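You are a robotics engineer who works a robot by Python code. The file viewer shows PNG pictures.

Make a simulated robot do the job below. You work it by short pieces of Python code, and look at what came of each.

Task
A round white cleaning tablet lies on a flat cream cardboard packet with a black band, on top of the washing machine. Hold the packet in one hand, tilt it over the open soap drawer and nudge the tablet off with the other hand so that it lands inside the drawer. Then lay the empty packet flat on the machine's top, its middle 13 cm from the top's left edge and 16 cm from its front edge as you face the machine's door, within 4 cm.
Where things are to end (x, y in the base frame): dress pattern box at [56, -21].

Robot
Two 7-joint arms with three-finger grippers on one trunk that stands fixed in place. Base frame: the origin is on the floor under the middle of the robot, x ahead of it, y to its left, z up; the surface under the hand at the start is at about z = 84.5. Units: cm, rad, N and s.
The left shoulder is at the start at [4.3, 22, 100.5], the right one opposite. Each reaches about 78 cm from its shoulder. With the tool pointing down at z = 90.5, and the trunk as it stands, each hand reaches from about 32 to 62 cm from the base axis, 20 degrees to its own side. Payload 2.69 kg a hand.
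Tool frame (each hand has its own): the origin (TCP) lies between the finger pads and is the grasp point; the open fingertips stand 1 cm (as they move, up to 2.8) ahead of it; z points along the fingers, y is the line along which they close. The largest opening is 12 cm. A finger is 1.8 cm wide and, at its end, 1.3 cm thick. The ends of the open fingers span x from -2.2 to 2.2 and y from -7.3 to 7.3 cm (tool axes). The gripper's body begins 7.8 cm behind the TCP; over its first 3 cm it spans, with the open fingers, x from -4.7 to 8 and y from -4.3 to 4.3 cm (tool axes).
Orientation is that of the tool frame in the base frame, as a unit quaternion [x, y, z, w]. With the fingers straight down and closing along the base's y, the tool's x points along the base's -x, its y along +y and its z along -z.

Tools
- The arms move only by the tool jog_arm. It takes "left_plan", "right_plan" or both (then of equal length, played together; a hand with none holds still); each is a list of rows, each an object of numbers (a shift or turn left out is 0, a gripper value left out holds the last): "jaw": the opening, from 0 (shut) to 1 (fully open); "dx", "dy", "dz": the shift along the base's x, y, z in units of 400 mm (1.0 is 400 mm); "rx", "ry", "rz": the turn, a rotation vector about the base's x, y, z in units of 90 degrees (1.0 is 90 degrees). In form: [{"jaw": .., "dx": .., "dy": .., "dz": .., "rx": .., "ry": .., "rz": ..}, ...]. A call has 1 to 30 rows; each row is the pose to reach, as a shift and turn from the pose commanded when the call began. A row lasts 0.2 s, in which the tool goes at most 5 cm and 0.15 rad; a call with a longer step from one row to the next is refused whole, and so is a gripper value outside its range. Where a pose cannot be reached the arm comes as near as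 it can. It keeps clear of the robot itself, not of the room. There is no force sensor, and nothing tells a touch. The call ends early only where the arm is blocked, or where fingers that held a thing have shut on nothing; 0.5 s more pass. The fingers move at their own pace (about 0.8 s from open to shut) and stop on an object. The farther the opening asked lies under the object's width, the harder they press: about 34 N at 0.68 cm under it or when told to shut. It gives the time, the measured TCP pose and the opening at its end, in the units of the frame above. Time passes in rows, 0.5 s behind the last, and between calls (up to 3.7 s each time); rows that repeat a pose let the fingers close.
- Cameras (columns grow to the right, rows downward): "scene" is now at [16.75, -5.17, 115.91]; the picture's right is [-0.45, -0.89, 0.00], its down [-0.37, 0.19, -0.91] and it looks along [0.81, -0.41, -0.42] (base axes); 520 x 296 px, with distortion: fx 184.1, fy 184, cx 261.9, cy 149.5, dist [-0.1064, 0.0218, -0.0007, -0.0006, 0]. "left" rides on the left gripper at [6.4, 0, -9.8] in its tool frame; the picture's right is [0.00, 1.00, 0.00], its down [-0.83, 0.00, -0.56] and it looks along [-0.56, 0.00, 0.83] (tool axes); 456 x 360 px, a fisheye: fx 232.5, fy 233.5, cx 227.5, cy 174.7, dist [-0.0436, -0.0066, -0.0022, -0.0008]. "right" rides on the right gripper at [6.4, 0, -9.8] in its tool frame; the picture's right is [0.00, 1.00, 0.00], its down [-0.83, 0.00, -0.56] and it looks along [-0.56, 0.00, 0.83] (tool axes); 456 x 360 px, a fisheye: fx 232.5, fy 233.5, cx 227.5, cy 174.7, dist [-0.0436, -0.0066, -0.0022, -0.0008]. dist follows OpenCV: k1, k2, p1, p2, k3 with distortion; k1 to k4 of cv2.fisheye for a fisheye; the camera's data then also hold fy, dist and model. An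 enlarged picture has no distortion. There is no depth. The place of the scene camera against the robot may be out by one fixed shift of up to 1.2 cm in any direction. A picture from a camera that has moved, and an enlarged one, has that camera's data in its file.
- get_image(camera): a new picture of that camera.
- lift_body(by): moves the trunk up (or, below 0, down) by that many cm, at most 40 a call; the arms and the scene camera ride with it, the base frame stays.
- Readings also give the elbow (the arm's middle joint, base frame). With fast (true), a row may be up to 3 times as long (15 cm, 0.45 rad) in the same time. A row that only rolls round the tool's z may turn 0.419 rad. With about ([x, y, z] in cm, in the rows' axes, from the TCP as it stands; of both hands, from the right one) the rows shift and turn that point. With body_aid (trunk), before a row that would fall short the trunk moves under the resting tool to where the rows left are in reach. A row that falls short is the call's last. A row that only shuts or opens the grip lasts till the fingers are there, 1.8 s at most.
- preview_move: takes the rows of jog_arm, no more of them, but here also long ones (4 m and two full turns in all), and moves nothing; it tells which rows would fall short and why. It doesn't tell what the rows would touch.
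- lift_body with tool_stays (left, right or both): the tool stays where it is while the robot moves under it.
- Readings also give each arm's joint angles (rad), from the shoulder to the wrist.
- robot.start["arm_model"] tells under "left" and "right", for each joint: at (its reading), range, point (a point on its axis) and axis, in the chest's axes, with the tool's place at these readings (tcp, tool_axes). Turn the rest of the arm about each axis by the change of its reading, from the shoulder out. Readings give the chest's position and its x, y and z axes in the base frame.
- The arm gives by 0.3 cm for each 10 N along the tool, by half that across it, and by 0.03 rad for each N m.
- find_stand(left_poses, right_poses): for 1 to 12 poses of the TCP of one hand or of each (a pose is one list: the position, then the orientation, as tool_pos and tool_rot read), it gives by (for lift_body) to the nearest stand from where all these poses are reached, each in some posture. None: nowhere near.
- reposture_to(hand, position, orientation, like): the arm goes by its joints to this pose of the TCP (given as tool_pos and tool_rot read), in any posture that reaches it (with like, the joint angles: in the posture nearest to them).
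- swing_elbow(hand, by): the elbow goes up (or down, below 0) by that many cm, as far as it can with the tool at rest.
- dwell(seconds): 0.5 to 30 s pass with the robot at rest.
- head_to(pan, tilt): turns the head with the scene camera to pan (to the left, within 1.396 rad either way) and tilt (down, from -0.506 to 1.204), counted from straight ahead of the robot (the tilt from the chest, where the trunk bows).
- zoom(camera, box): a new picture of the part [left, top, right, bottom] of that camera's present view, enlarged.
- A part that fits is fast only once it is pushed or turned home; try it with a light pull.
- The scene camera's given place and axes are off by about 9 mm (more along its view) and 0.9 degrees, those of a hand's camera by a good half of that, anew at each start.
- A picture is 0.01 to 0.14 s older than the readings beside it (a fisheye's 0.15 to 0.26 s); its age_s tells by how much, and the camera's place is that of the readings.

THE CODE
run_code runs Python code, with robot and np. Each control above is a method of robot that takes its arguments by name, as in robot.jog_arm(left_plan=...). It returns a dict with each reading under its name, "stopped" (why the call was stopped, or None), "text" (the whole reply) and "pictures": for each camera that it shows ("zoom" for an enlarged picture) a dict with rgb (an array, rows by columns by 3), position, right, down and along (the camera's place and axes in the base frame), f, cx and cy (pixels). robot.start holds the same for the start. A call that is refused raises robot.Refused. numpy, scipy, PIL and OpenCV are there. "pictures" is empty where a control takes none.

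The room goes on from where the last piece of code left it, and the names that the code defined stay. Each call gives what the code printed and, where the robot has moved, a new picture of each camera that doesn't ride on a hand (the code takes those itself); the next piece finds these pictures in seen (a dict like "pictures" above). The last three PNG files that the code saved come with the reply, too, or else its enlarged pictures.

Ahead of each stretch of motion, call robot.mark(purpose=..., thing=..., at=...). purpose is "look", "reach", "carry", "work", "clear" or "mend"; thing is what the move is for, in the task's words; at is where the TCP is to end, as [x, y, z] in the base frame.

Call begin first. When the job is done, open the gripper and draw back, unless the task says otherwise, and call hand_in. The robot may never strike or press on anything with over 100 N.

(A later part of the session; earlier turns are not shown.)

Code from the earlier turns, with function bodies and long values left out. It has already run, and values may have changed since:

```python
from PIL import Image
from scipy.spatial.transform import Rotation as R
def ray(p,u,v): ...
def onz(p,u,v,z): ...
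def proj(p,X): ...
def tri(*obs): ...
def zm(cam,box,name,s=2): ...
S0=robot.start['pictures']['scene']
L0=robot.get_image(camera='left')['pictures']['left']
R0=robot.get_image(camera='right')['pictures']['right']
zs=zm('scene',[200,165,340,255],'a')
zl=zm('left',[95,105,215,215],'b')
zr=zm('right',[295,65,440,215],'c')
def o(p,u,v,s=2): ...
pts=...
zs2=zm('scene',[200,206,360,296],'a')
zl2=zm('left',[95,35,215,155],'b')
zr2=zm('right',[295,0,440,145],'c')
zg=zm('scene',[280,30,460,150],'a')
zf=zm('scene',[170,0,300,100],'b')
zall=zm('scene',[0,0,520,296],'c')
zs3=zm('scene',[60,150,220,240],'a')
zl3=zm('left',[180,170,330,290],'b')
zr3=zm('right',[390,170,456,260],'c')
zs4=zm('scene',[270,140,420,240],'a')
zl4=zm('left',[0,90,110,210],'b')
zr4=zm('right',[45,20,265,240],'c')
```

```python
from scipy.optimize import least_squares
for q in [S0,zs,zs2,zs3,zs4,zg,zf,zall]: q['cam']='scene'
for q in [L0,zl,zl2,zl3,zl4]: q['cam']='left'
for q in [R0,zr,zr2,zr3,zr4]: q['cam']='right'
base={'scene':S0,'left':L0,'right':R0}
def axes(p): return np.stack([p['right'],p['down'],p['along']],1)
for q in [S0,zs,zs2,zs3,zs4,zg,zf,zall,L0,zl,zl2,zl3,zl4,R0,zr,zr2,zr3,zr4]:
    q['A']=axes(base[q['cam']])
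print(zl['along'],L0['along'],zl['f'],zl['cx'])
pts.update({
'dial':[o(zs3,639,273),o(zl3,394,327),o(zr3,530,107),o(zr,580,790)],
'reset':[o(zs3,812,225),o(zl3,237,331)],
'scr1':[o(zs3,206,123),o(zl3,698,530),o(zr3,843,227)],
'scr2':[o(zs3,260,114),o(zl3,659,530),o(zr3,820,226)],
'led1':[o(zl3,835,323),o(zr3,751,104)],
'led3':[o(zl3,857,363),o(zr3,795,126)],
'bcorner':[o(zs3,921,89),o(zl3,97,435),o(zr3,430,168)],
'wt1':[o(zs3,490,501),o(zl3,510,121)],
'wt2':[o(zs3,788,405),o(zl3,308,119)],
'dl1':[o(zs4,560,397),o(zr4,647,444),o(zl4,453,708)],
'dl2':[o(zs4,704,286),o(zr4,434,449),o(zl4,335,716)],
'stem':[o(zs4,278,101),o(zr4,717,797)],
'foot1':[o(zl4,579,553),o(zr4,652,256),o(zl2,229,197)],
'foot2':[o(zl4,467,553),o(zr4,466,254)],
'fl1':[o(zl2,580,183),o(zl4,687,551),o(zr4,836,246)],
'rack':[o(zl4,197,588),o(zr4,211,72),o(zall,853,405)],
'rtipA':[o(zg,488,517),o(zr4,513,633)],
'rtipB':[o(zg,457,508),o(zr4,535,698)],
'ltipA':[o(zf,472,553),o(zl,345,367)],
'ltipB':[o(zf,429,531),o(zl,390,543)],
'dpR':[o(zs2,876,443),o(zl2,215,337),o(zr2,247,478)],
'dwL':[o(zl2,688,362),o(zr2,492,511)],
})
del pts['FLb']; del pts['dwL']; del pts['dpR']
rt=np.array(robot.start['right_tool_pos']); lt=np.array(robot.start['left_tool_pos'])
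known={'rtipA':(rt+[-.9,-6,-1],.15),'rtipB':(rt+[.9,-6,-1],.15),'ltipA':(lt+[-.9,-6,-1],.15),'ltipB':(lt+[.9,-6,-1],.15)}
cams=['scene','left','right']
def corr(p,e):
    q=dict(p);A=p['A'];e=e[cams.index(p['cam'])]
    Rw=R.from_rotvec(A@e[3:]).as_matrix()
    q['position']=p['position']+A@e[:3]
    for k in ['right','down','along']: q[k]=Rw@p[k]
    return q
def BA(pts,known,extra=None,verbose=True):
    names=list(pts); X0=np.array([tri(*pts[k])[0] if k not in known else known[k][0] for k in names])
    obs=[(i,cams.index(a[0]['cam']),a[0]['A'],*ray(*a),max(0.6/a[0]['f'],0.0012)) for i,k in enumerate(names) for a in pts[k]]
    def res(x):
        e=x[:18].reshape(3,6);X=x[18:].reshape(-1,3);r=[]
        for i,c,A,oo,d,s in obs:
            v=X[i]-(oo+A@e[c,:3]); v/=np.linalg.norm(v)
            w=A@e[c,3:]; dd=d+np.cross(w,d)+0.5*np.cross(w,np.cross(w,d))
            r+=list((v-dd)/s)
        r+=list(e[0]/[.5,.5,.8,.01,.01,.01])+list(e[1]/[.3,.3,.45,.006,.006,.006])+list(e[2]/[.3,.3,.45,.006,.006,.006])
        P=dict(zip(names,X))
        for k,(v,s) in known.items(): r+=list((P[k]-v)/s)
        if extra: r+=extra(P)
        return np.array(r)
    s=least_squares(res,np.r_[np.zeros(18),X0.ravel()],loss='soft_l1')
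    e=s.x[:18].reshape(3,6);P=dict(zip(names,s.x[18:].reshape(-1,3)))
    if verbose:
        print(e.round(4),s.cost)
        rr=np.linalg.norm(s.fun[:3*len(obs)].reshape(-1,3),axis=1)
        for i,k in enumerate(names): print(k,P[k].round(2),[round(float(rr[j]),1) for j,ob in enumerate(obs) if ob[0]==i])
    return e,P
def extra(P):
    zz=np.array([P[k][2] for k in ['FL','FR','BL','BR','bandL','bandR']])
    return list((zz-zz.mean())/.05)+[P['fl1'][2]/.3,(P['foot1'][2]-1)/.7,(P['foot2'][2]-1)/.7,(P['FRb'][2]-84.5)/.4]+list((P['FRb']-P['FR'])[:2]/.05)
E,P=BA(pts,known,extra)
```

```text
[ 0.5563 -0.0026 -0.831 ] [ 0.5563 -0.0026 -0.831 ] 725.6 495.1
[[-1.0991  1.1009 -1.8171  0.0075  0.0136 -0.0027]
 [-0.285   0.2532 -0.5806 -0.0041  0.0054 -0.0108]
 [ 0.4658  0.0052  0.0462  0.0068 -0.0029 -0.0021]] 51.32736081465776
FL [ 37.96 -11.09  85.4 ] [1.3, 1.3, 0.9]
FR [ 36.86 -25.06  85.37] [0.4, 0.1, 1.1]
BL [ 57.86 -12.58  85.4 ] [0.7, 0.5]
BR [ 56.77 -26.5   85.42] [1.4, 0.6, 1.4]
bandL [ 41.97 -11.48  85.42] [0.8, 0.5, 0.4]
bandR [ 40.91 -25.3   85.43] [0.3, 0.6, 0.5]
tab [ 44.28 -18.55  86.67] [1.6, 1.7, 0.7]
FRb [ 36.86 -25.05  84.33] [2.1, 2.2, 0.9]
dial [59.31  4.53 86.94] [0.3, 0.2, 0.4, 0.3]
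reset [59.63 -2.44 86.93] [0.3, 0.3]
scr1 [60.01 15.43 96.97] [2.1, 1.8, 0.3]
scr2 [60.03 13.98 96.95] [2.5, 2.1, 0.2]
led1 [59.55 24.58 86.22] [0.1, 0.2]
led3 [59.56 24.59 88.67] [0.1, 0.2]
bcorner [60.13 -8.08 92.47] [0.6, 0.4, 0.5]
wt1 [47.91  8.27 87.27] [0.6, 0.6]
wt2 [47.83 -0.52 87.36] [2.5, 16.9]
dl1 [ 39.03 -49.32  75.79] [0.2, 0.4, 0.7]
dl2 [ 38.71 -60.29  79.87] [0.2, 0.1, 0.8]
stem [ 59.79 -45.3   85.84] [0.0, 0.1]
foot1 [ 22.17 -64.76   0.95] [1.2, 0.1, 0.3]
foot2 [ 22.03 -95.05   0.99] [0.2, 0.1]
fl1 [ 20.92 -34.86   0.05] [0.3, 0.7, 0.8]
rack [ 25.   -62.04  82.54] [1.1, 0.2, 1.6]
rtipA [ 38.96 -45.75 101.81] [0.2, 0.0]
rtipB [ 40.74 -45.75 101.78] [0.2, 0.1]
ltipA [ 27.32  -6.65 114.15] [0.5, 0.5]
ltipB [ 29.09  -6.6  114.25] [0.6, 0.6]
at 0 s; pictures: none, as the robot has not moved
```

```python
for k in ['wt1','wt2','scr1','scr2']: pts.pop(k,None)
E,P=BA(pts,known,extra)
def oc(p,u,v,s=2): return o(corr(p,E),u,v,s)
print('panel top inner R',tri(oc(zs2,876,443),oc(zl2,217,337),oc(zr2,247,478)))
print('panel top outer R',tri(oc(zs2,915,490),oc(zl2,207,281),oc(zr2,266,425)))
print('panel top inner L',tri(oc(zl2,708,359),oc(zr2,573,489)))
print('panel top outer L',tri(oc(zl2,708,293),oc(zr2,596,441)))
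print('wall L front top', [onz(*oc(zr2,492,511),z).round(1) for z in (78,79,80,81)])
for z in (78,79,80,81):
    print(z,'wallL',onz(*oc(zl2,692,380),z).round(1),onz(*oc(zl2,722,790),z).round(1),onz(*oc(zr2,370,760),z).round(1),onz(*oc(zs2,388,585),z).round(1))
    print(z,'wallR',onz(*oc(zl2,293,350),z).round(1),onz(*oc(zl2,384,712),z).round(1),onz(*oc(zr2,243,503),z).round(1),onz(*oc(zr2,160,790),z).round(1),onz(*oc(zs2,815,472),z).round(1))
print('floor corner L',[onz(*oc(zr2,383,546),z).round(1) for z in (73,74,75,76)])
for z in (83.5,84,84.4):
    print(z,'front edge',onz(*oc(zr,5,421),z).round(2),onz(*oc(zr,128,425),z).round(2),onz(*oc(zr,490,438),z).round(2),onz(*oc(zr4,600,480),z).round(2),onz(*oc(zl,700,311),z).round(2),onz(*oc(zl,700,341),z).round(2),onz(*oc(zl,100,291),z).round(2))
print('left edge',onz(*oc(zr,511,460),84.2),onz(*oc(zr,400,625),84.2))
```

```text
[[-1.0365e+00  1.1717e+00 -1.9433e+00  8.9000e-03  1.1600e-02 -3.3000e-03]
 [-2.8640e-01  2.7480e-01 -6.0520e-01 -2.9000e-03  6.3000e-03 -1.0700e-02]
 [ 4.4450e-01  1.1300e-02  4.6100e-02  7.7000e-03 -1.6000e-03 -2.6000e-03]] 26.14131636106061
FL [ 37.91 -11.06  85.38] [1.0, 1.0, 0.8]
FR [ 36.83 -25.05  85.35] [0.4, 0.2, 1.0]
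BL [ 57.83 -12.52  85.38] [0.5, 0.4]
BR [ 56.75 -26.46  85.41] [1.1, 0.3, 1.3]
bandL [ 41.93 -11.44  85.4 ] [0.6, 0.4, 0.4]
bandR [ 40.88 -25.28  85.41] [0.3, 0.4, 0.5]
tab [ 44.25 -18.52  86.65] [1.6, 1.8, 0.6]
FRb [ 36.83 -25.03  84.31] [2.1, 2.0, 0.9]
dial [59.27  4.61 86.93] [0.3, 0.3, 0.4, 0.3]
reset [59.53 -2.37 86.97] [0.6, 0.6]
led1 [59.47 24.61 86.25] [0.1, 0.2]
led3 [59.48 24.61 88.7 ] [0.1, 0.2]
bcorner [60.09 -8.02 92.47] [0.2, 0.1, 0.4]
dl1 [ 39.02 -49.3   75.81] [0.3, 0.5, 0.8]
dl2 [ 38.7  -60.24  79.92] [0.2, 0.2, 0.6]
stem [ 59.78 -45.26  85.86] [0.4, 0.4]
foot1 [ 22.07 -64.7    0.88] [1.3, 0.3, 0.2]
foot2 [ 21.98 -94.98   0.97] [0.3, 0.2]
fl1 [ 20.79 -34.78   0.04] [0.3, 0.7, 0.6]
rack [ 24.99 -62.06  82.51] [1.2, 0.2, 1.7]
rtipA [ 38.96 -45.74 101.82] [0.3, 0.1]
rtipB [ 40.73 -45.75 101.79] [0.1, 0.0]
ltipA [ 27.33  -6.66 114.14] [0.6, 0.6]
ltipB [ 29.1   -6.6  114.24] [0.6, 0.6]
panel top inner R (array([ 25.57, -24.93,  81.85]), [0.05, 0.1, 0.13])
panel top outer R (array([ 24.04, -24.73,  82.01]), [0.05, 0.08, 0.04])
panel top inner L (array([26.  , -9.46, 81.99]), [0.04, 0.04])
panel top outer L (array([24.28, -9.29, 81.65]), [0.12, 0.12])
wall L front top [array([25.9, -9.3, 78. ]), array([ 26.1, -10.2,  79. ]), array([ 26.4, -11. ,  80. ]), array([ 26.6, -11.9,  81. ])]
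78 wallL [ 27.  -10.9  78. ] [ 42.4 -11.5  78. ] [38.3 -9.4 78. ] [ 30.6 -11.   78. ]
78 wallR [ 26.2 -24.6  78. ] [ 39.2 -24.8  78. ] [ 25.7 -22.9  78. ] [ 40.4 -23.4  78. ] [ 27.  -24.9  78. ]
79 wallL [ 26.9 -10.7  79. ] [ 42.  -11.2  79. ] [ 38.2 -10.3  79. ] [ 30.2 -10.8  79. ]
79 wallR [ 26.1 -24.1  79. ] [ 38.8 -24.3  79. ] [ 25.9 -23.4  79. ] [ 40.2 -23.9  79. ] [ 26.7 -24.3  79. ]
80 wallL [ 26.8 -10.5  80. ] [ 41.6 -11.   80. ] [ 38.  -11.1  80. ] [ 29.8 -10.6  80. ]
80 wallR [ 26.  -23.6  80. ] [ 38.4 -23.8  80. ] [ 26.1 -23.9  80. ] [ 40.  -24.4  80. ] [ 26.4 -23.7  80. ]
81 wallL [ 26.7 -10.3  81. ] [ 41.1 -10.8  81. ] [ 37.9 -12.   81. ] [ 29.4 -10.4  81. ]
81 wallR [ 25.9 -23.1  81. ] [ 38.1 -23.3  81. ] [ 26.3 -24.4  81. ] [ 39.8 -24.8  81. ] [ 26.1 -23.1  81. ]
floor corner L [array([ 26.5, -10.9,  73. ]), array([ 26.6, -11.6,  74. ]), array([ 26.8, -12.3,  75. ]), array([ 27., -13.,  76.])]
83.5 front edge [ 40.1  -30.58  83.5 ] [ 40.24 -25.06  83.5 ] [40.71 -8.58 83.5 ] [ 39.54 -49.89  83.5 ] [ 40.39 -10.02  83.5 ] [ 41.41 -10.12  83.5 ] [ 39.89 -28.58  83.5 ]
84 front edge [ 39.98 -30.73  84.  ] [ 40.12 -25.3   84.  ] [40.58 -9.11 84.  ] [ 39.44 -49.71  84.  ] [40.16 -9.91 84.  ] [ 41.18 -10.01  84.  ] [ 39.68 -28.26  84.  ]
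84.4 front edge [ 39.89 -30.85  84.4 ] [ 40.03 -25.5   84.4 ] [40.48 -9.53 84.4 ] [ 39.35 -49.56  84.4 ] [39.99 -9.83 84.4 ] [40.99 -9.93 84.4 ] [ 39.5 -28.   84.4]
left edge [41.4894726 -7.8043092 84.2      ] [50.10666521 -8.27648275 84.2       ]
at 0 s; pictures: none, as the robot has not moved
```

```python
from scipy.spatial.transform import Slerp
cmd={'left':[lt.copy(),R.from_quat([0,1,0,0])],'right':[rt.copy(),R.from_quat([0,1,0,0])]}
last=robot.start
def frame(z,y):
    z=np.array(z,float);z/=np.linalg.norm(z);y=np.array(y,float);y-=z*(y@z);y/=np.linalg.norm(y)
    return R.from_matrix(np.stack([np.cross(y,z),y,z],1))
def rows(hand,path):
    p0,r0=cmd[hand];out=[]
    for p,r,w in path:
        d=(np.array(p)-p0)/40;v=(r*r0.inv()).as_rotvec()/(np.pi/2)
        row=dict(dx=float(d[0]),dy=float(d[1]),dz=float(d[2]),rx=float(v[0]),ry=float(v[1]),rz=float(v[2]))
        if w is not None: row['jaw']=float(np.clip(w/12,0,1))
        out.append(row)
    return out
def steps(hand,path):
    pp=[cmd[hand]]+[(p,r) for p,r,w in path]
    return round(max(np.linalg.norm(np.array(b[0])-a[0]) for a,b in zip(pp,pp[1:])),2),round(max((b[1]*a[1].inv()).magnitude() for a,b in zip(pp,pp[1:])),3)
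def go(left=None,right=None,**kw):
    global last
    a={}
    if left: a['left_plan']=rows('left',left)
    if right: a['right_plan']=rows('right',right)
    r=robot.jog_arm(**a,**kw);last=r
    for h,pa in (('left',left),('right',right)):
        if pa:
            if r['stopped']: cmd[h]=[np.array(r[h+'_tool_pos']),R.from_quat(r[h+'_tool_rot'])]
            else: cmd[h]=[np.array(pa[-1][0],float),pa[-1][1]]
            print(h,'err',(np.array(r[h+'_tool_pos'])-pa[-1][0]).round(2),(R.from_quat(r[h+'_tool_rot'])*pa[-1][1].inv()).as_rotvec().round(3))
    print(r['stopped']);print(r['text']);return r
def pv(left=None,right=None):
    a={}
    if left: a['left_plan']=rows('left',left)
    if right: a['right_plan']=rows('right',right)
    r=robot.preview_move(**a);print(r['text']);return r
def ease(t,a=0.25):
    t=np.clip(t,0,1);v=1/(1-a)
    return float(v*t*t/(2*a) if t<a else (1-v*(1-t)**2/(2*a) if t>1-a else v*(t-a/2)))
def bez(c,t):
    c=[np.array(x,float) for x in c]
    while len(c)>1: c=[a*(1-t)+b*t for a,b in zip(c,c[1:])]
    return c[0]
def sl(r0,r1,t): return R.from_rotvec((r1*r0.inv()).as_rotvec()*t)*r0
def boxpts(x,y,z,n=4): return np.array([[a,b,c] for a in np.linspace(*x,n) for b in np.linspace(*y,n) for c in np.linspace(*z,n)])
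def hand_pts(w):
    ky=w/2+.9; tip=2.8-5.57+np.sqrt(5.57**2-(ky-2.8)**2);L=[]
    for s,xr in ((1,(-2.2,2.2)),(-1,(-.9,.9))):
        L.append(boxpts(xr,(s*w/2,s*(w/2+1.3)),(tip-4.2,tip)))
        for t in np.linspace(0,1,5):
            yy=ky+(2.8-ky)*t;zz=(tip-5)+(-7.8-(tip-5))*t
            L.append(boxpts(xr,(s*(yy-.9),s*(yy+.9)),(zz-.7,zz+.7),3))
    L+=[boxpts((-4.7,3.5),(-4.3,4.3),(-14,-7.8),6),boxpts((3.5,9.5),(-1.7,1.7),(-13.5,-9),5),boxpts((-4,4),(-4,4),(-26,-14),6)]
    return np.vstack(L)
OB={'machine':([40,-68,0],[85,-8,84.4]),'panel':([24,-25,71],[26,-9.2,82]),'drawer':([26,-24.2,72],[40,-10.5,80]),'knob':([36,-40,73],[40,-33,80.5]),'boiler':([57,-8,82],[90,45,160]),'mirror':([52,-54,84],[68,-36,116]),'rack':([-60,-110,70],[26,-60,105]),'packet':([36.8,-25.4,84.35],[57.8,-11,85.4])}
def clear(path,w0):
    best={}
    for i,(p,r,w) in enumerate(path):
        w0=w if w is not None else w0
        X=r.apply(hand_pts(w0))+p
        for k,(lo,hi) in OB.items():
            d=np.linalg.norm(np.maximum(0,np.maximum(np.array(lo)-X,X-np.array(hi))),axis=1).min()
            if k not in best or d<best[k][0]: best[k]=(round(float(d),1),i)
    return best
yaw=np.radians(43);dG=np.array([np.cos(yaw),np.sin(yaw),0]);RG=frame(dG,[0,0,1])
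G=np.array([38.9,-22.3,84.9])-2.8*dG;PG=G-5.5*dG
print(G,PG)
N=20;p0,r0=cmd['right']
pathA=[(bez([p0,p0+[-6,0,-3],PG-3*dG+[0,0,1.5],PG],ease((i+1)/N)),sl(r0,RG,ease((i+1)/(N-3),.2)),12+(3.6-12)*min(1,(i+1)/10)) for i in range(N)]
print(steps('right',pathA),clear(pathA,12))
pv(right=pathA)
RP=R.from_rotvec([-np.radians(20),0,0])*RG
pv(right=pathA+[(G,RG,None),(G+[0,0,3],RG,None),(G+[-11.5,-7,5],RG,None),(G+[-11.5,-7,5.5],RP,None)])
RL=frame([0.1,-np.sin(.6),-np.cos(.6)],[0,1,0])
pv(left=[(np.array([33,-22,100]),RL,0),(np.array([33,-28,92]),RL,0),(np.array([33,-18,89]),RL,0)])
```

```text
[ 36.85220964 -24.20959541  84.9       ] [ 32.82976428 -27.96058639  84.9       ]
(np.float64(1.98), 0.127) {'machine': (4.3, 19), 'panel': (4.7, 19), 'drawer': (2.2, 19), 'knob': (5.0, 18), 'boiler': (28.5, 19), 'mirror': (7.6, 0), 'rack': (3.8, 9), 'packet': (2.2, 19)}
every row is in reach
every row is in reach
every row is in reach
at 0 s; pictures: scene
```

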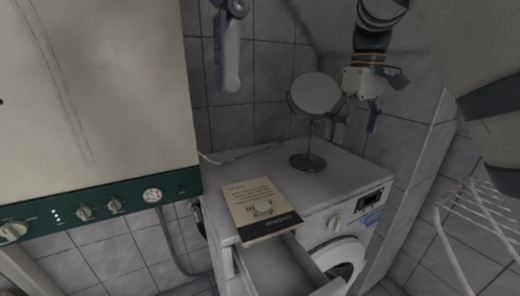

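```python
robot.mark(purpose='look',thing='soap drawer and packet',at=[float(v) for v in rt])
r=robot.head_to(pan=-0.8,tilt=0.85);print(r['text'])
def pic(cam,name=None,s=2):
    q=robot.get_image(camera=cam)['pictures'][cam];q['cam']=cam;q['A']=axes(q)
    if name:
        im=Image.fromarray(q['rgb']); im.resize((im.width*s,im.height*s),Image.LANCZOS).save(name+'.png')
    return q
def zm(cam,box,name,s=2,gain=1.0):
    q=robot.zoom(camera=cam,box=[int(b) for b in box])['pictures']['zoom'];q['cam']=cam;q['A']=axes(q)
    im=Image.fromarray(np.clip(q['rgb']*gain,0,255).astype(np.uint8)); im.resize((im.width*s,im.height*s),Image.LANCZOS).save(name+'.png')
    return q
S1=pic('scene','a');print(S1['position'])
print({k:(proj(corr(S1,E),P[k])[0]*2+.5).round(1) for k in ['FL','FR','BL','BR','tab','rack']})
```

```text
time_s: 1.5
left_tool_pos: [28.17, -0.61, 115.16]
left_tool_rot: [0.0, 1.0, 0.0, 0.0]
left_width: 12.01
left_joint angles: [2.96, 0.103, 1.567, 1.215, -0.625, -1.95, 1.307]
left_elbow: [20.22, 22.04, 125.06]
right_tool_pos: [39.89, -39.73, 102.84]
right_tool_rot: [0.0, 1.0, 0.001, 0.001]
right_width: 12.0
right_joint angles: [2.96, -0.155, -0.958, 1.4, 0.548, -1.51, -0.88]
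right_elbow: [21.3, -19.91, 124.17]
trunk travel left (down, up): [-37.3, 6.5]
chest position: [2.51, 0.02, 101.19]
chest axes: [[0.9241, 0.0, -0.3822], [0.0, 1.0, 0.0], [0.3822, 0.0, 0.9241]]
head pan, tilt: [-0.799, 0.848]
[ 13.11  -6.79 111.48]
{'FL': array([376.9, 310.6]), 'FR': array([491.3, 248. ]), 'BL': array([306.5, 219.6]), 'BR': array([403.5, 179.6]), 'tab': array([402.5, 236.2]), 'rack': array([717.3, 189.4])}
at 2 s; pictures: scene, a.png
```

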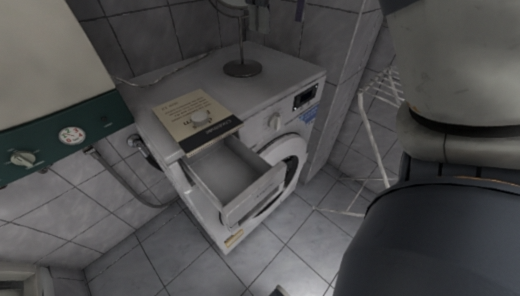

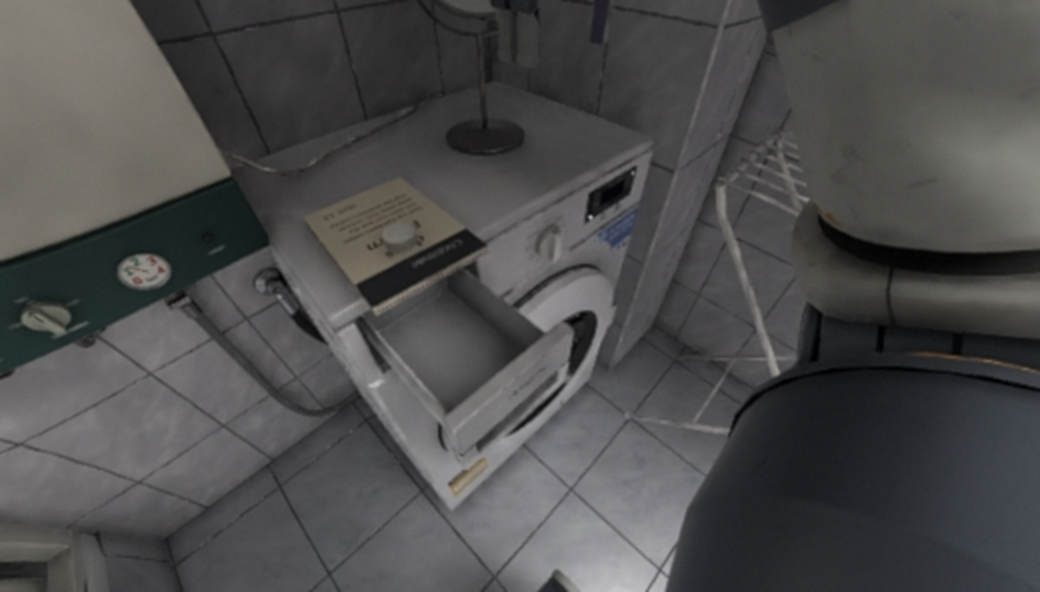

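```python
for a in [oc(S1,775,372),oc(S1,722,215),oc(zl4,405,185),oc(zl4,225,550)]:
    oo,d=ray(*a);print((oo+d*(-61-oo[1])/d[1]).round(1))
pathA=[(bez([p0,p0+[-5,7,-3],PG-2*dG+[0,0,2],PG],ease((i+1)/N)),sl(r0,RG,ease((i+1)/(N-2),.2)),12+(3.6-12)*min(1,(i+1)/10)) for i in range(N)]
print(steps('right',pathA),clear(pathA,12))
pv(right=pathA)
zs5=zm('scene',[135,80,295,190],'a',gain=1.5)
```

```text
[  1.3 -61.   55.6]
[ 22.5 -61.   79.4]
[-22.9 -61.   28.6]
[ 21.7 -61.   78.8]
(np.float64(1.89), 0.12) {'machine': (4.3, 19), 'panel': (4.7, 19), 'drawer': (2.2, 19), 'knob': (5.0, 18), 'boiler': (28.2, 6), 'mirror': (7.5, 0), 'rack': (7.0, 10), 'packet': (2.2, 18)}
every row is in reach
at 2 s; pictures: scene, a.png
```

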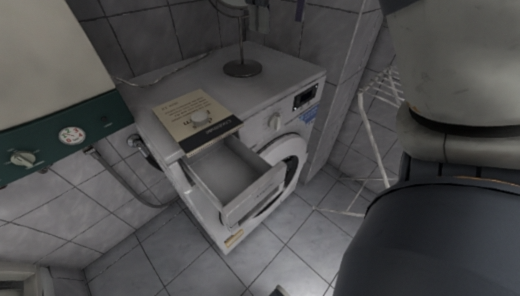

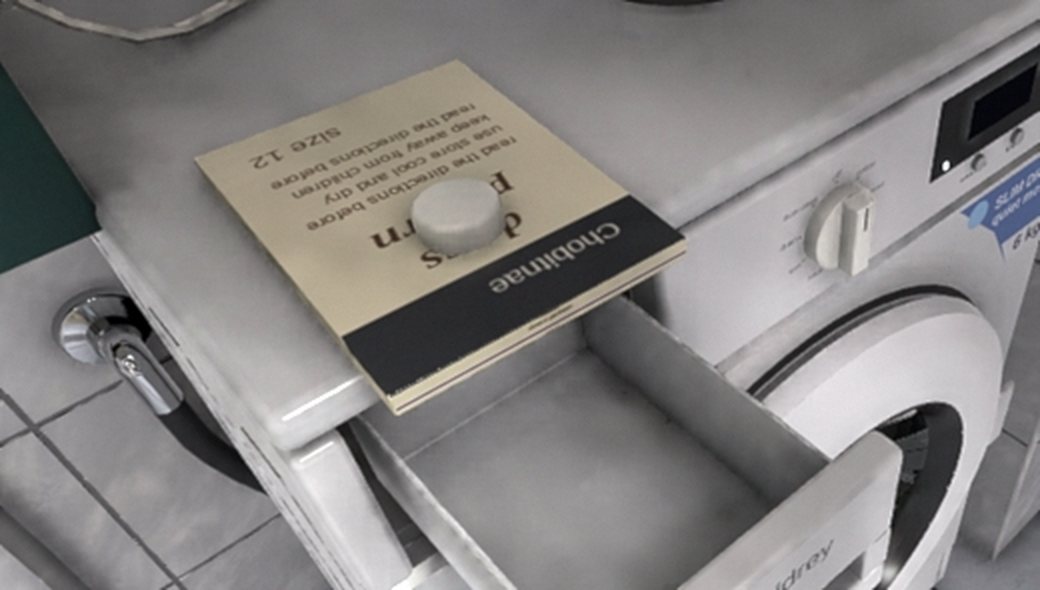

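```python
def mark(p,t,a): robot.mark(purpose=p,thing=t,at=[round(float(v),1) for v in a])
mark('reach','cardboard packet',G)
r=go(right=pathA)
R1=pic('right','a')
zs6=zm('scene',[170,90,310,190],'b',gain=1.5)
zl6=zm('left',[60,70,200,200],'c',gain=1.2)
```

```text
right err [-0.01  0.   -0.14] [ 0.004 -0.002 -0.   ]
None
time_s: 5.8
left_tool_pos: [28.16, -0.61, 115.18]
left_tool_rot: [0.0, 1.0, -0.001, 0.001]
left_width: 12.01
left_joint angles: [2.962, 0.103, 1.567, 1.215, -0.625, -1.95, 1.307]
left_elbow: [20.22, 22.04, 125.06]
right_tool_pos: [32.82, -27.96, 84.76]
right_tool_rot: [0.282, 0.647, 0.65, 0.282]
right_width: 3.59
right_joint angles: [2.625, 0.726, -0.661, 2.271, 1.426, -1.709, -1.805]
right_elbow: [21.88, -42.6, 111.19]
right joints allow a turn about the tool's z of: [4.712, -1.222]
trunk travel left (down, up): [-37.3, 6.5]
chest position: [2.51, 0.02, 101.17]
chest axes: [[0.9239, 0.0, -0.3826], [0.0, 1.0, 0.0], [0.3826, 0.0, 0.9239]]
head pan, tilt: [-0.799, 0.848]
at 6 s; pictures: scene, a.png, b.png, c.png
```

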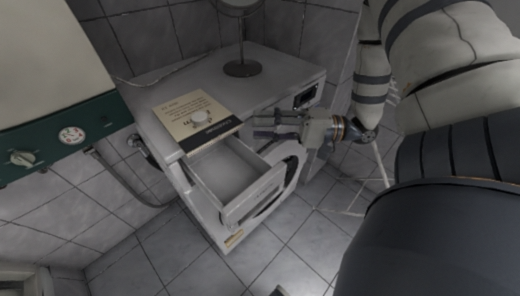

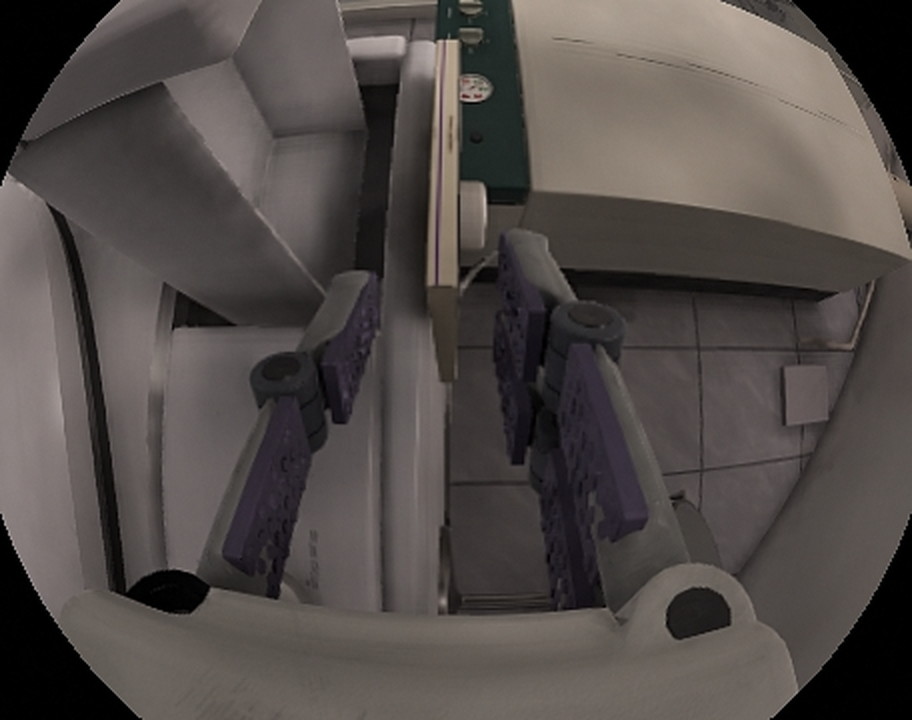

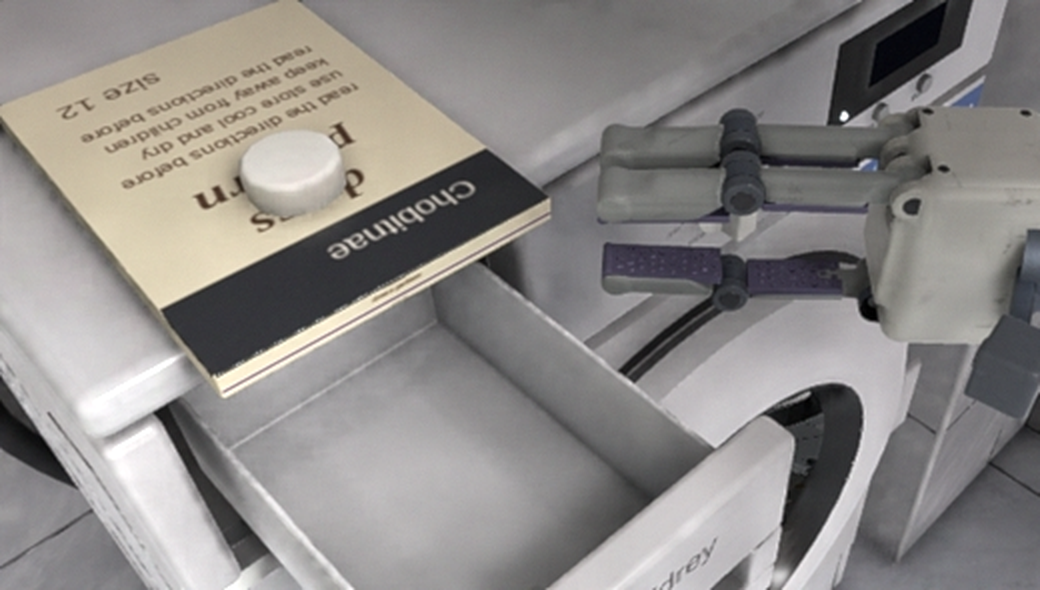

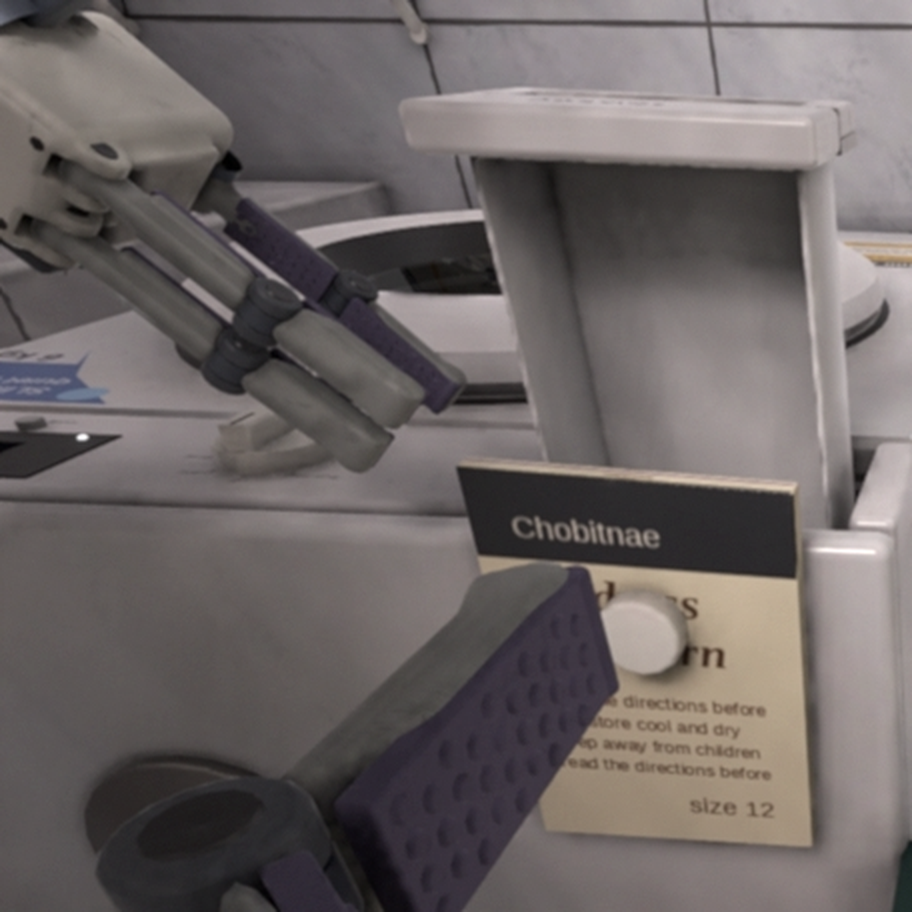

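```python
print('FR top',tri(oc(R1,457,286),oc(zl6,457,466)),'bot',tri(oc(R1,427,286),oc(zl6,467,459)))
print('FL top',tri(oc(R1,459,41),oc(zl6,795,494)),'bot',tri(oc(R1,437,42),oc(zl6,799,482)))
print('BR top',tri(oc(R1,457,380),oc(zl6,546,830)))
zt=84.76-1.8
print('tip',onz(*oc(zl6,463,383),zt),onz(*oc(zl6,438,413),zt),'model',PG+2.8*dG+RG.apply([.9,0,0]),PG+2.8*dG-RG.apply([.9,0,0]))
print('tip tri',tri(oc(R1,379,276),oc(zl6,463,383)))
print('lid front low edge',[onz(*oc(R1,u,v),82.4).round(2) for u,v in [(386,240),(390,150),(384,400)]], onz(*oc(zl6,440,515),82.4).round(2),onz(*oc(zl6,840,530),82.4).round(2))
print(proj(corr(R1,E),[[44.25,-18.5,85.4],[44.25,-18.5,86.9]])*2)
```

```text
FR top (array([ 36.8 , -25.05,  85.44]), [0.03, 0.03]) bot (array([ 36.85, -25.08,  84.42]), [0.02, 0.02])
FL top (array([ 37.97, -11.08,  85.49]), [0.12, 0.12]) bot (array([ 37.92, -11.15,  84.35]), [0.16, 0.16])
BR top (array([ 56.62, -26.35,  85.63]), [0.07, 0.07])
tip [ 34.06004223 -25.09150696  82.96      ] [ 35.35274541 -26.56679396  82.96      ] model [ 34.26375612 -25.39277265  84.9       ] [ 35.49135317 -26.70920931  84.9       ]
tip tri (array([ 34.18, -25.35,  83.  ]), [0.26, 0.26])
lid front low edge [array([ 39.78, -22.03,  82.4 ]), array([ 39.09, -17.74,  82.4 ]), array([ 40.86, -28.79,  82.4 ])] [ 40.3  -28.35  82.4 ] [40.87 -9.88 82.4 ]
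[[454.88034115 211.98997981]
 [482.3630174  212.28743114]]
at 6 s; pictures: none, as the robot has not moved
```

```python
G[2]=85.07
mark('reach','cardboard packet',G)
n=6
pathB=[(PG+(G-PG)*ease((i+1)/n,.3),RG,3.6) for i in range(n)]+[(G,RG,0)]
r=go(right=pathB)
R2=pic('right','a')
zs7=zm('scene',[150,80,290,180],'b',gain=1.4)
zl7=zm('left',[80,90,200,210],'c',gain=1.2)
```

```text
right err [-0.08  0.19 -0.03] [ 0.004 -0.     0.001]
None
time_s: 8.0
left_tool_pos: [28.17, -0.61, 115.16]
left_tool_rot: [0.0, 1.0, 0.0, 0.0]
left_width: 12.01
left_joint angles: [2.96, 0.103, 1.567, 1.215, -0.625, -1.95, 1.307]
left_elbow: [20.29, 22.04, 125.13]
right_tool_pos: [36.77, -24.02, 85.04]
right_tool_rot: [0.282, 0.647, 0.65, 0.281]
right_width: 1.22
right_joint angles: [2.616, 0.672, -0.464, 2.297, 1.588, -1.597, -1.799]
right_elbow: [23.25, -41.2, 111.84]
right joints allow a turn about the tool's z of: [4.712, -1.222]
trunk travel left (down, up): [-37.3, 6.5]
chest position: [2.52, 0.02, 101.17]
chest axes: [[0.9239, 0.0, -0.3826], [0.0, 1.0, 0.0], [0.3826, 0.0, 0.9239]]
head pan, tilt: [-0.799, 0.848]
at 8 s; pictures: scene, a.png, b.png, c.png
```

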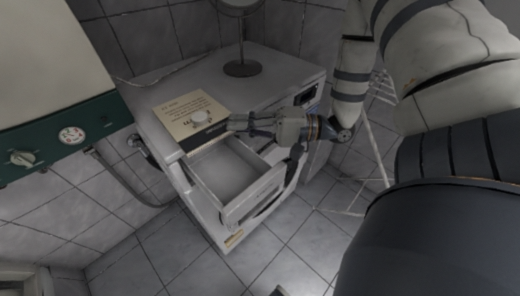

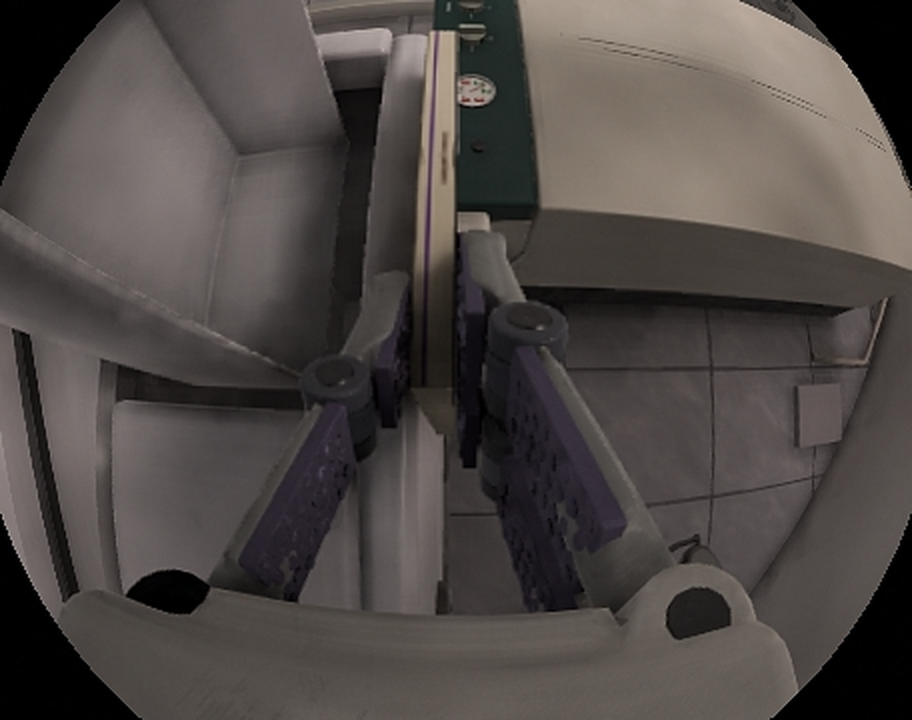

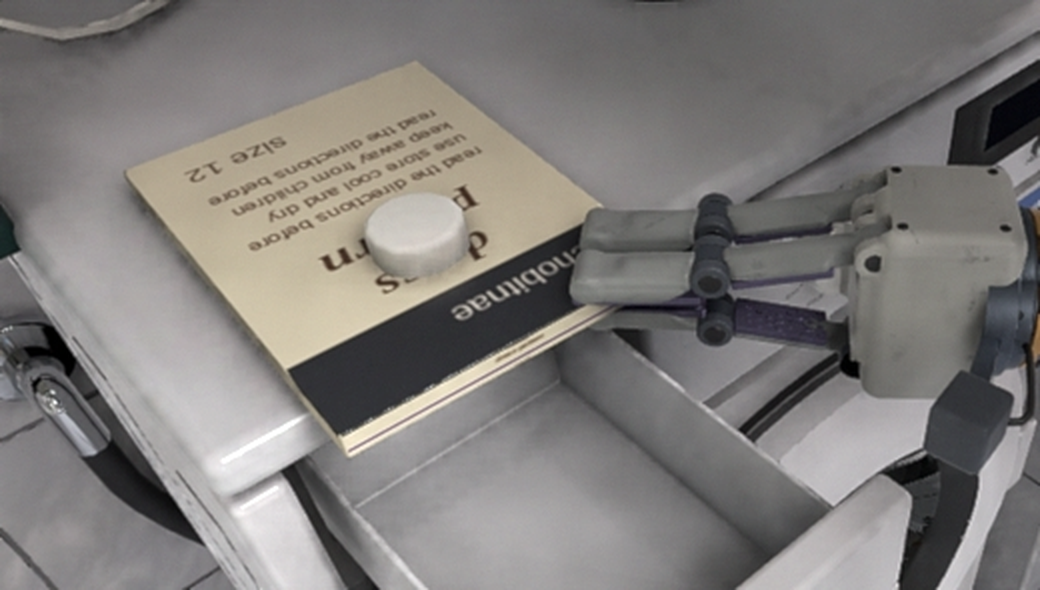

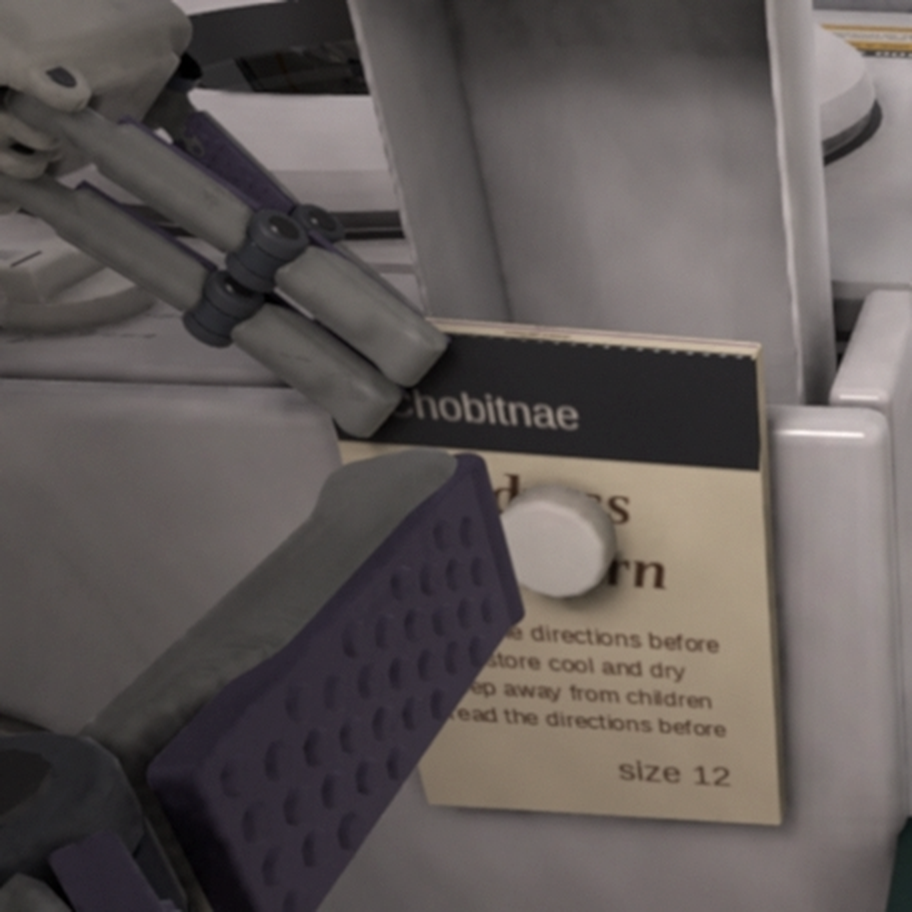

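```python
G0=(np.array(last['right_tool_pos']),R.from_quat(last['right_tool_rot']))
mark('carry','cardboard packet with the tablet',G+[-11,-8,5])
n=5
U=G+[-0.5,-0.3,3.0]
r=go(right=[(G+(U-G)*ease((i+1)/n,.4),RG,None) for i in range(n)])
R3=pic('right','a')
zs8=zm('scene',[150,70,290,170],'b',gain=1.4)
zl8=zm('left',[75,90,195,210],'c',gain=1.2)
```

```text
right err [-0.07  0.13 -0.1 ] [0.    0.    0.003]
None
time_s: 9.4
left_tool_pos: [28.17, -0.61, 115.15]
left_tool_rot: [0.0, 1.0, 0.0, 0.0]
left_width: 12.01
left_joint angles: [2.962, 0.103, 1.567, 1.213, -0.625, -1.951, 1.307]
left_elbow: [20.29, 22.04, 125.13]
right_tool_pos: [36.28, -24.38, 87.97]
right_tool_rot: [0.281, 0.649, 0.649, 0.281]
right_width: 1.63
right_joint angles: [2.742, 0.604, -0.571, 2.363, 1.576, -1.621, -1.745]
right_elbow: [22.19, -39.85, 115.02]
right joints allow a turn about the tool's z of: [4.712, -1.222]
trunk travel left (down, up): [-37.3, 6.5]
chest position: [2.54, 0.03, 101.14]
chest axes: [[0.9235, 0.0, -0.3837], [0.0, 1.0, 0.0], [0.3837, 0.0, 0.9235]]
head pan, tilt: [-0.799, 0.848]
at 10 s; pictures: scene, a.png, b.png, c.png
```

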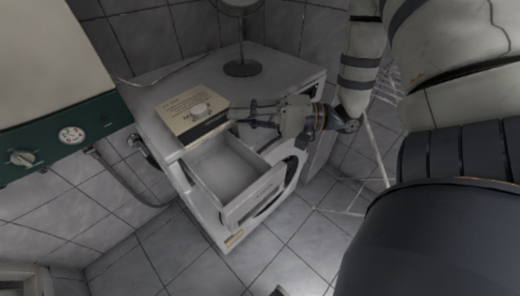

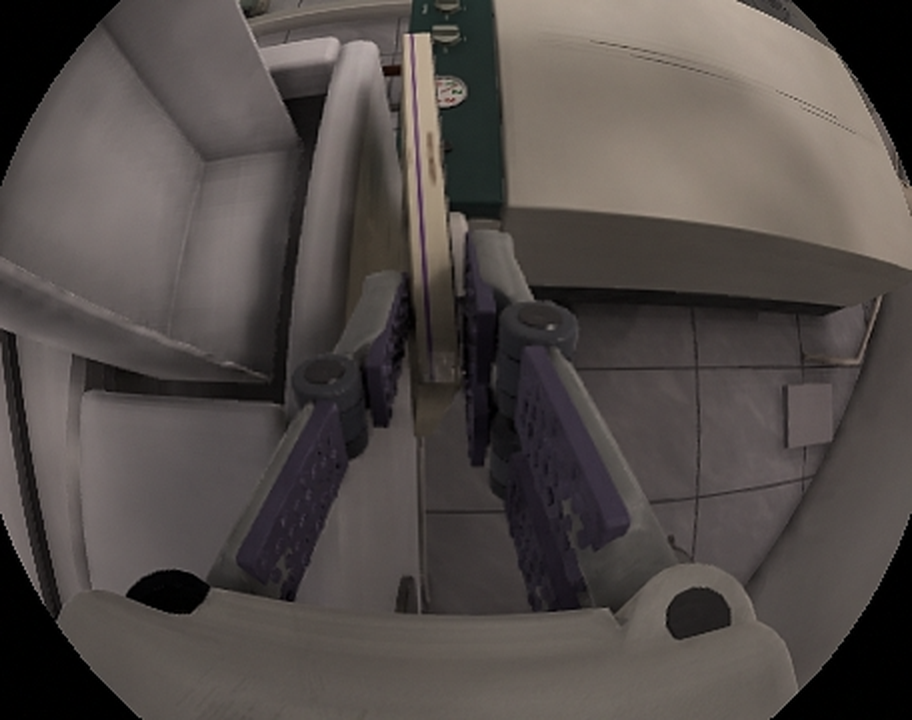

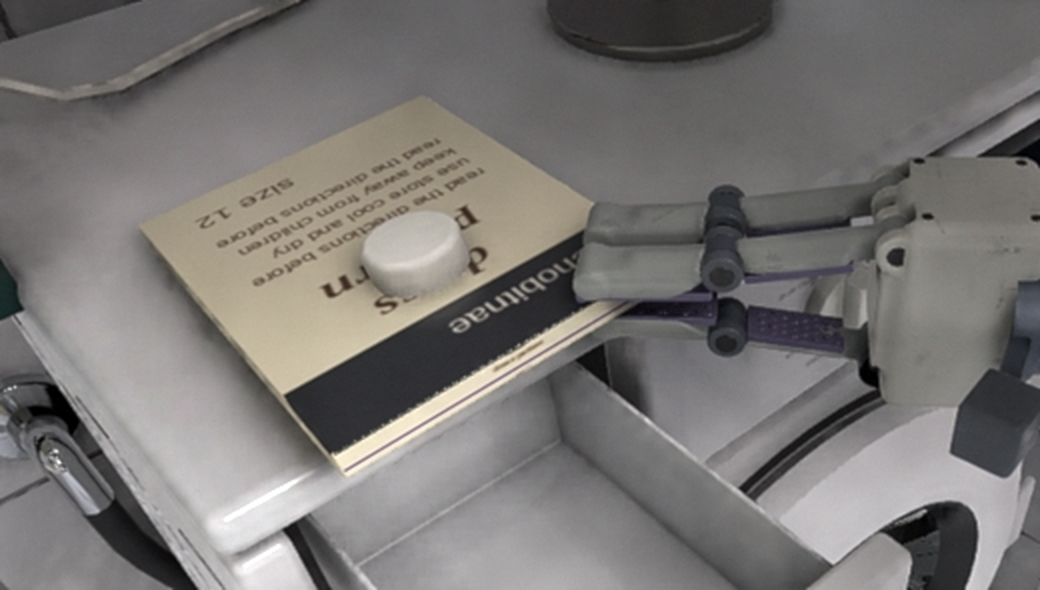

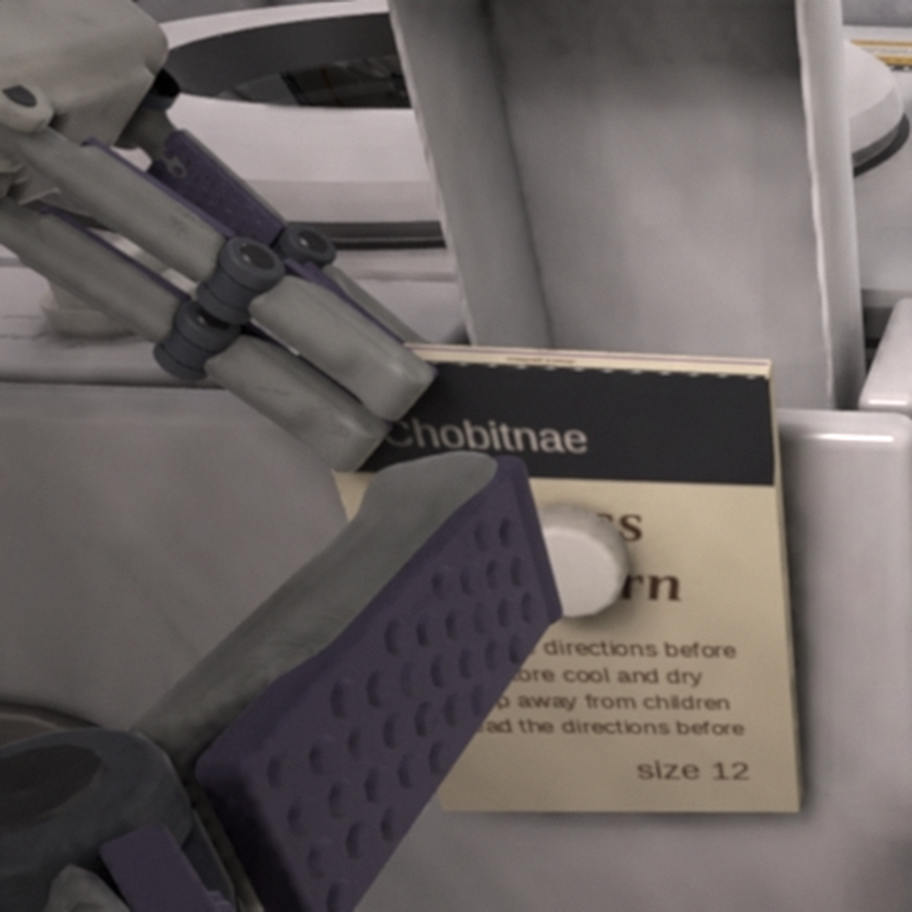

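```python
pc=(P['FL']+P['FR']+P['BL']+P['BR'])/4;pc[2]=85.42
pyaw=np.arctan2(*((P['BL']+P['BR']-P['FL']-P['FR'])[[1,0]]));PR0=R.from_rotvec([0,0,pyaw]);print(pc,np.degrees(pyaw))
M={'FL':[-10,7,0],'FR':[-10,-7,0],'BL':[10,7,0],'BR':[10,-7,0],'bandL':[-6,7,0],'bandR':[-6,-7,0],'FLb':[-10,7,-1.05],'FRb':[-10,-7,-1.05],'BRb':[10,-7,-1.05],'BLb':[10,7,-1.05]}
M={k:np.array(v,float) for k,v in M.items()}
# refit the scene camera at this head pose
so=[(o(zs5,390,398),P['FL']),(o(zs5,685,238),P['FR']),(o(zs5,194,159),P['BL']),(o(zs5,458,60),P['BR']),(o(zs5,341,337),P['bandL']),(o(zs5,630,194),P['bandR']),(o(zs5,945,166),P['dl1']),(o(S1,144,271),P['dial']),(o(S1,208,237),P['reset']),(o(S1,232,176),P['bcorner']),(o(S1,628,416),P['foot1']),(o(S1,571,489),P['fl1']),(o(zs5,876,431),np.array([25.57,-24.93,81.85]))]
def f(x):
    e=E.copy();e[0]=x
    return np.concatenate([(proj(corr(a[0],e),X)[0]-a[1:]) for a,X in so]+[(x[3:]-E[0,3:])/.005])
s=least_squares(f,E[0],loss='soft_l1');print(s.x.round(4),s.fun.round(1))
E0=E.copy();E[0]=s.x
def fitpk(obs,x0=None):
    def f(x):
        Rr=R.from_rotvec(x[3:]);return np.concatenate([(proj(a[0],x[:3]+Rr.apply(M[k]))[0]-a[1:]) for k,a in obs])
    s=least_squares(f,np.r_[pc,PR0.as_rotvec()] if x0 is None else x0,loss='soft_l1');Rr=R.from_rotvec(s.x[3:])
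    print('res',np.abs(s.fun).max().round(1),'c',s.x[:3].round(2),'rot',np.degrees(s.x[3:]).round(1),'n',Rr.apply([0,0,1]).round(3),{k:(s.x[:3]+Rr.apply(M[k])).round(2) for k in ['FLb','FRb','BLb','BRb']})
    return s.x[:3],Rr
pk=fitpk([('FL',oc(zs8,337,455)),('BL',oc(zs8,138,226)),('BR',oc(zs8,424,96)),('bandL',oc(zs8,284,395)),('FL',oc(zl8,769,377)),('BL',oc(zl8,799,812)),('BR',oc(zl8,442,809)),('bandL',oc(zl8,775,486)),('FL',oc(R3,430,34)),('FLb',oc(R3,404,35)),('FR',oc(R3,458,381)),('FRb',oc(R3,418,383))])
pk0=fitpk([('FL',oc(zs7,340,435)),('BL',oc(zs7,124,171)),('BR',oc(zs7,416,61)),('bandL',oc(zs7,287,370)),('FL',oc(zl7,756,358)),('BL',oc(zl7,781,825)),('BR',oc(zl7,429,804)),('bandL',oc(zl7,760,470)),('FL',oc(R2,456,32)),('FLb',oc(R2,430,32)),('FR',oc(R2,452,388)),('FRb',oc(R2,412,388))])
zr8=zm('right',[170,100,290,240],'a',gain=1.8)
print(robot.get_image(camera='right')['text'])
```

```text
[ 47.33154605 -18.77135057  85.42      ] -4.121111127348024
[-0.8444  1.4322 -1.6395  0.0103  0.0135 -0.0028] [-1.1 -0.2  0.7  0.1 -0.3 -0.2 -0.2 -0.2  0.5  0.3  0.2  0.5  0.8  0.1
  0.1  0.2  0.6  1.3 -0.  -0.5 -0.4 -0.7  0.   0.3 -0.7 -0.6  0.3  0.4
  0.1]
res 3.0 c [ 46.97 -19.08  87.  ] rot [-4.5  5.  -4.9] n [0.091 0.074 0.993] {'FLb': array([ 37.52, -11.32,  86.23]), 'FRb': array([ 36.38, -25.23,  87.37]), 'BLb': array([ 57.37, -13.09,  84.55]), 'BRb': array([ 56.23, -27.  ,  85.69])}
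res 0.9 c [ 47.4  -18.82  85.37] rot [ 0.2  0.1 -4.1] n [ 0.001 -0.003  1.   ] {'FLb': array([ 37.93, -11.11,  84.35]), 'FRb': array([ 36.92, -25.07,  84.32]), 'BLb': array([ 57.88, -12.55,  84.33]), 'BRb': array([ 56.87, -26.52,  84.29])}
taken
at 10 s; pictures: a.png
```

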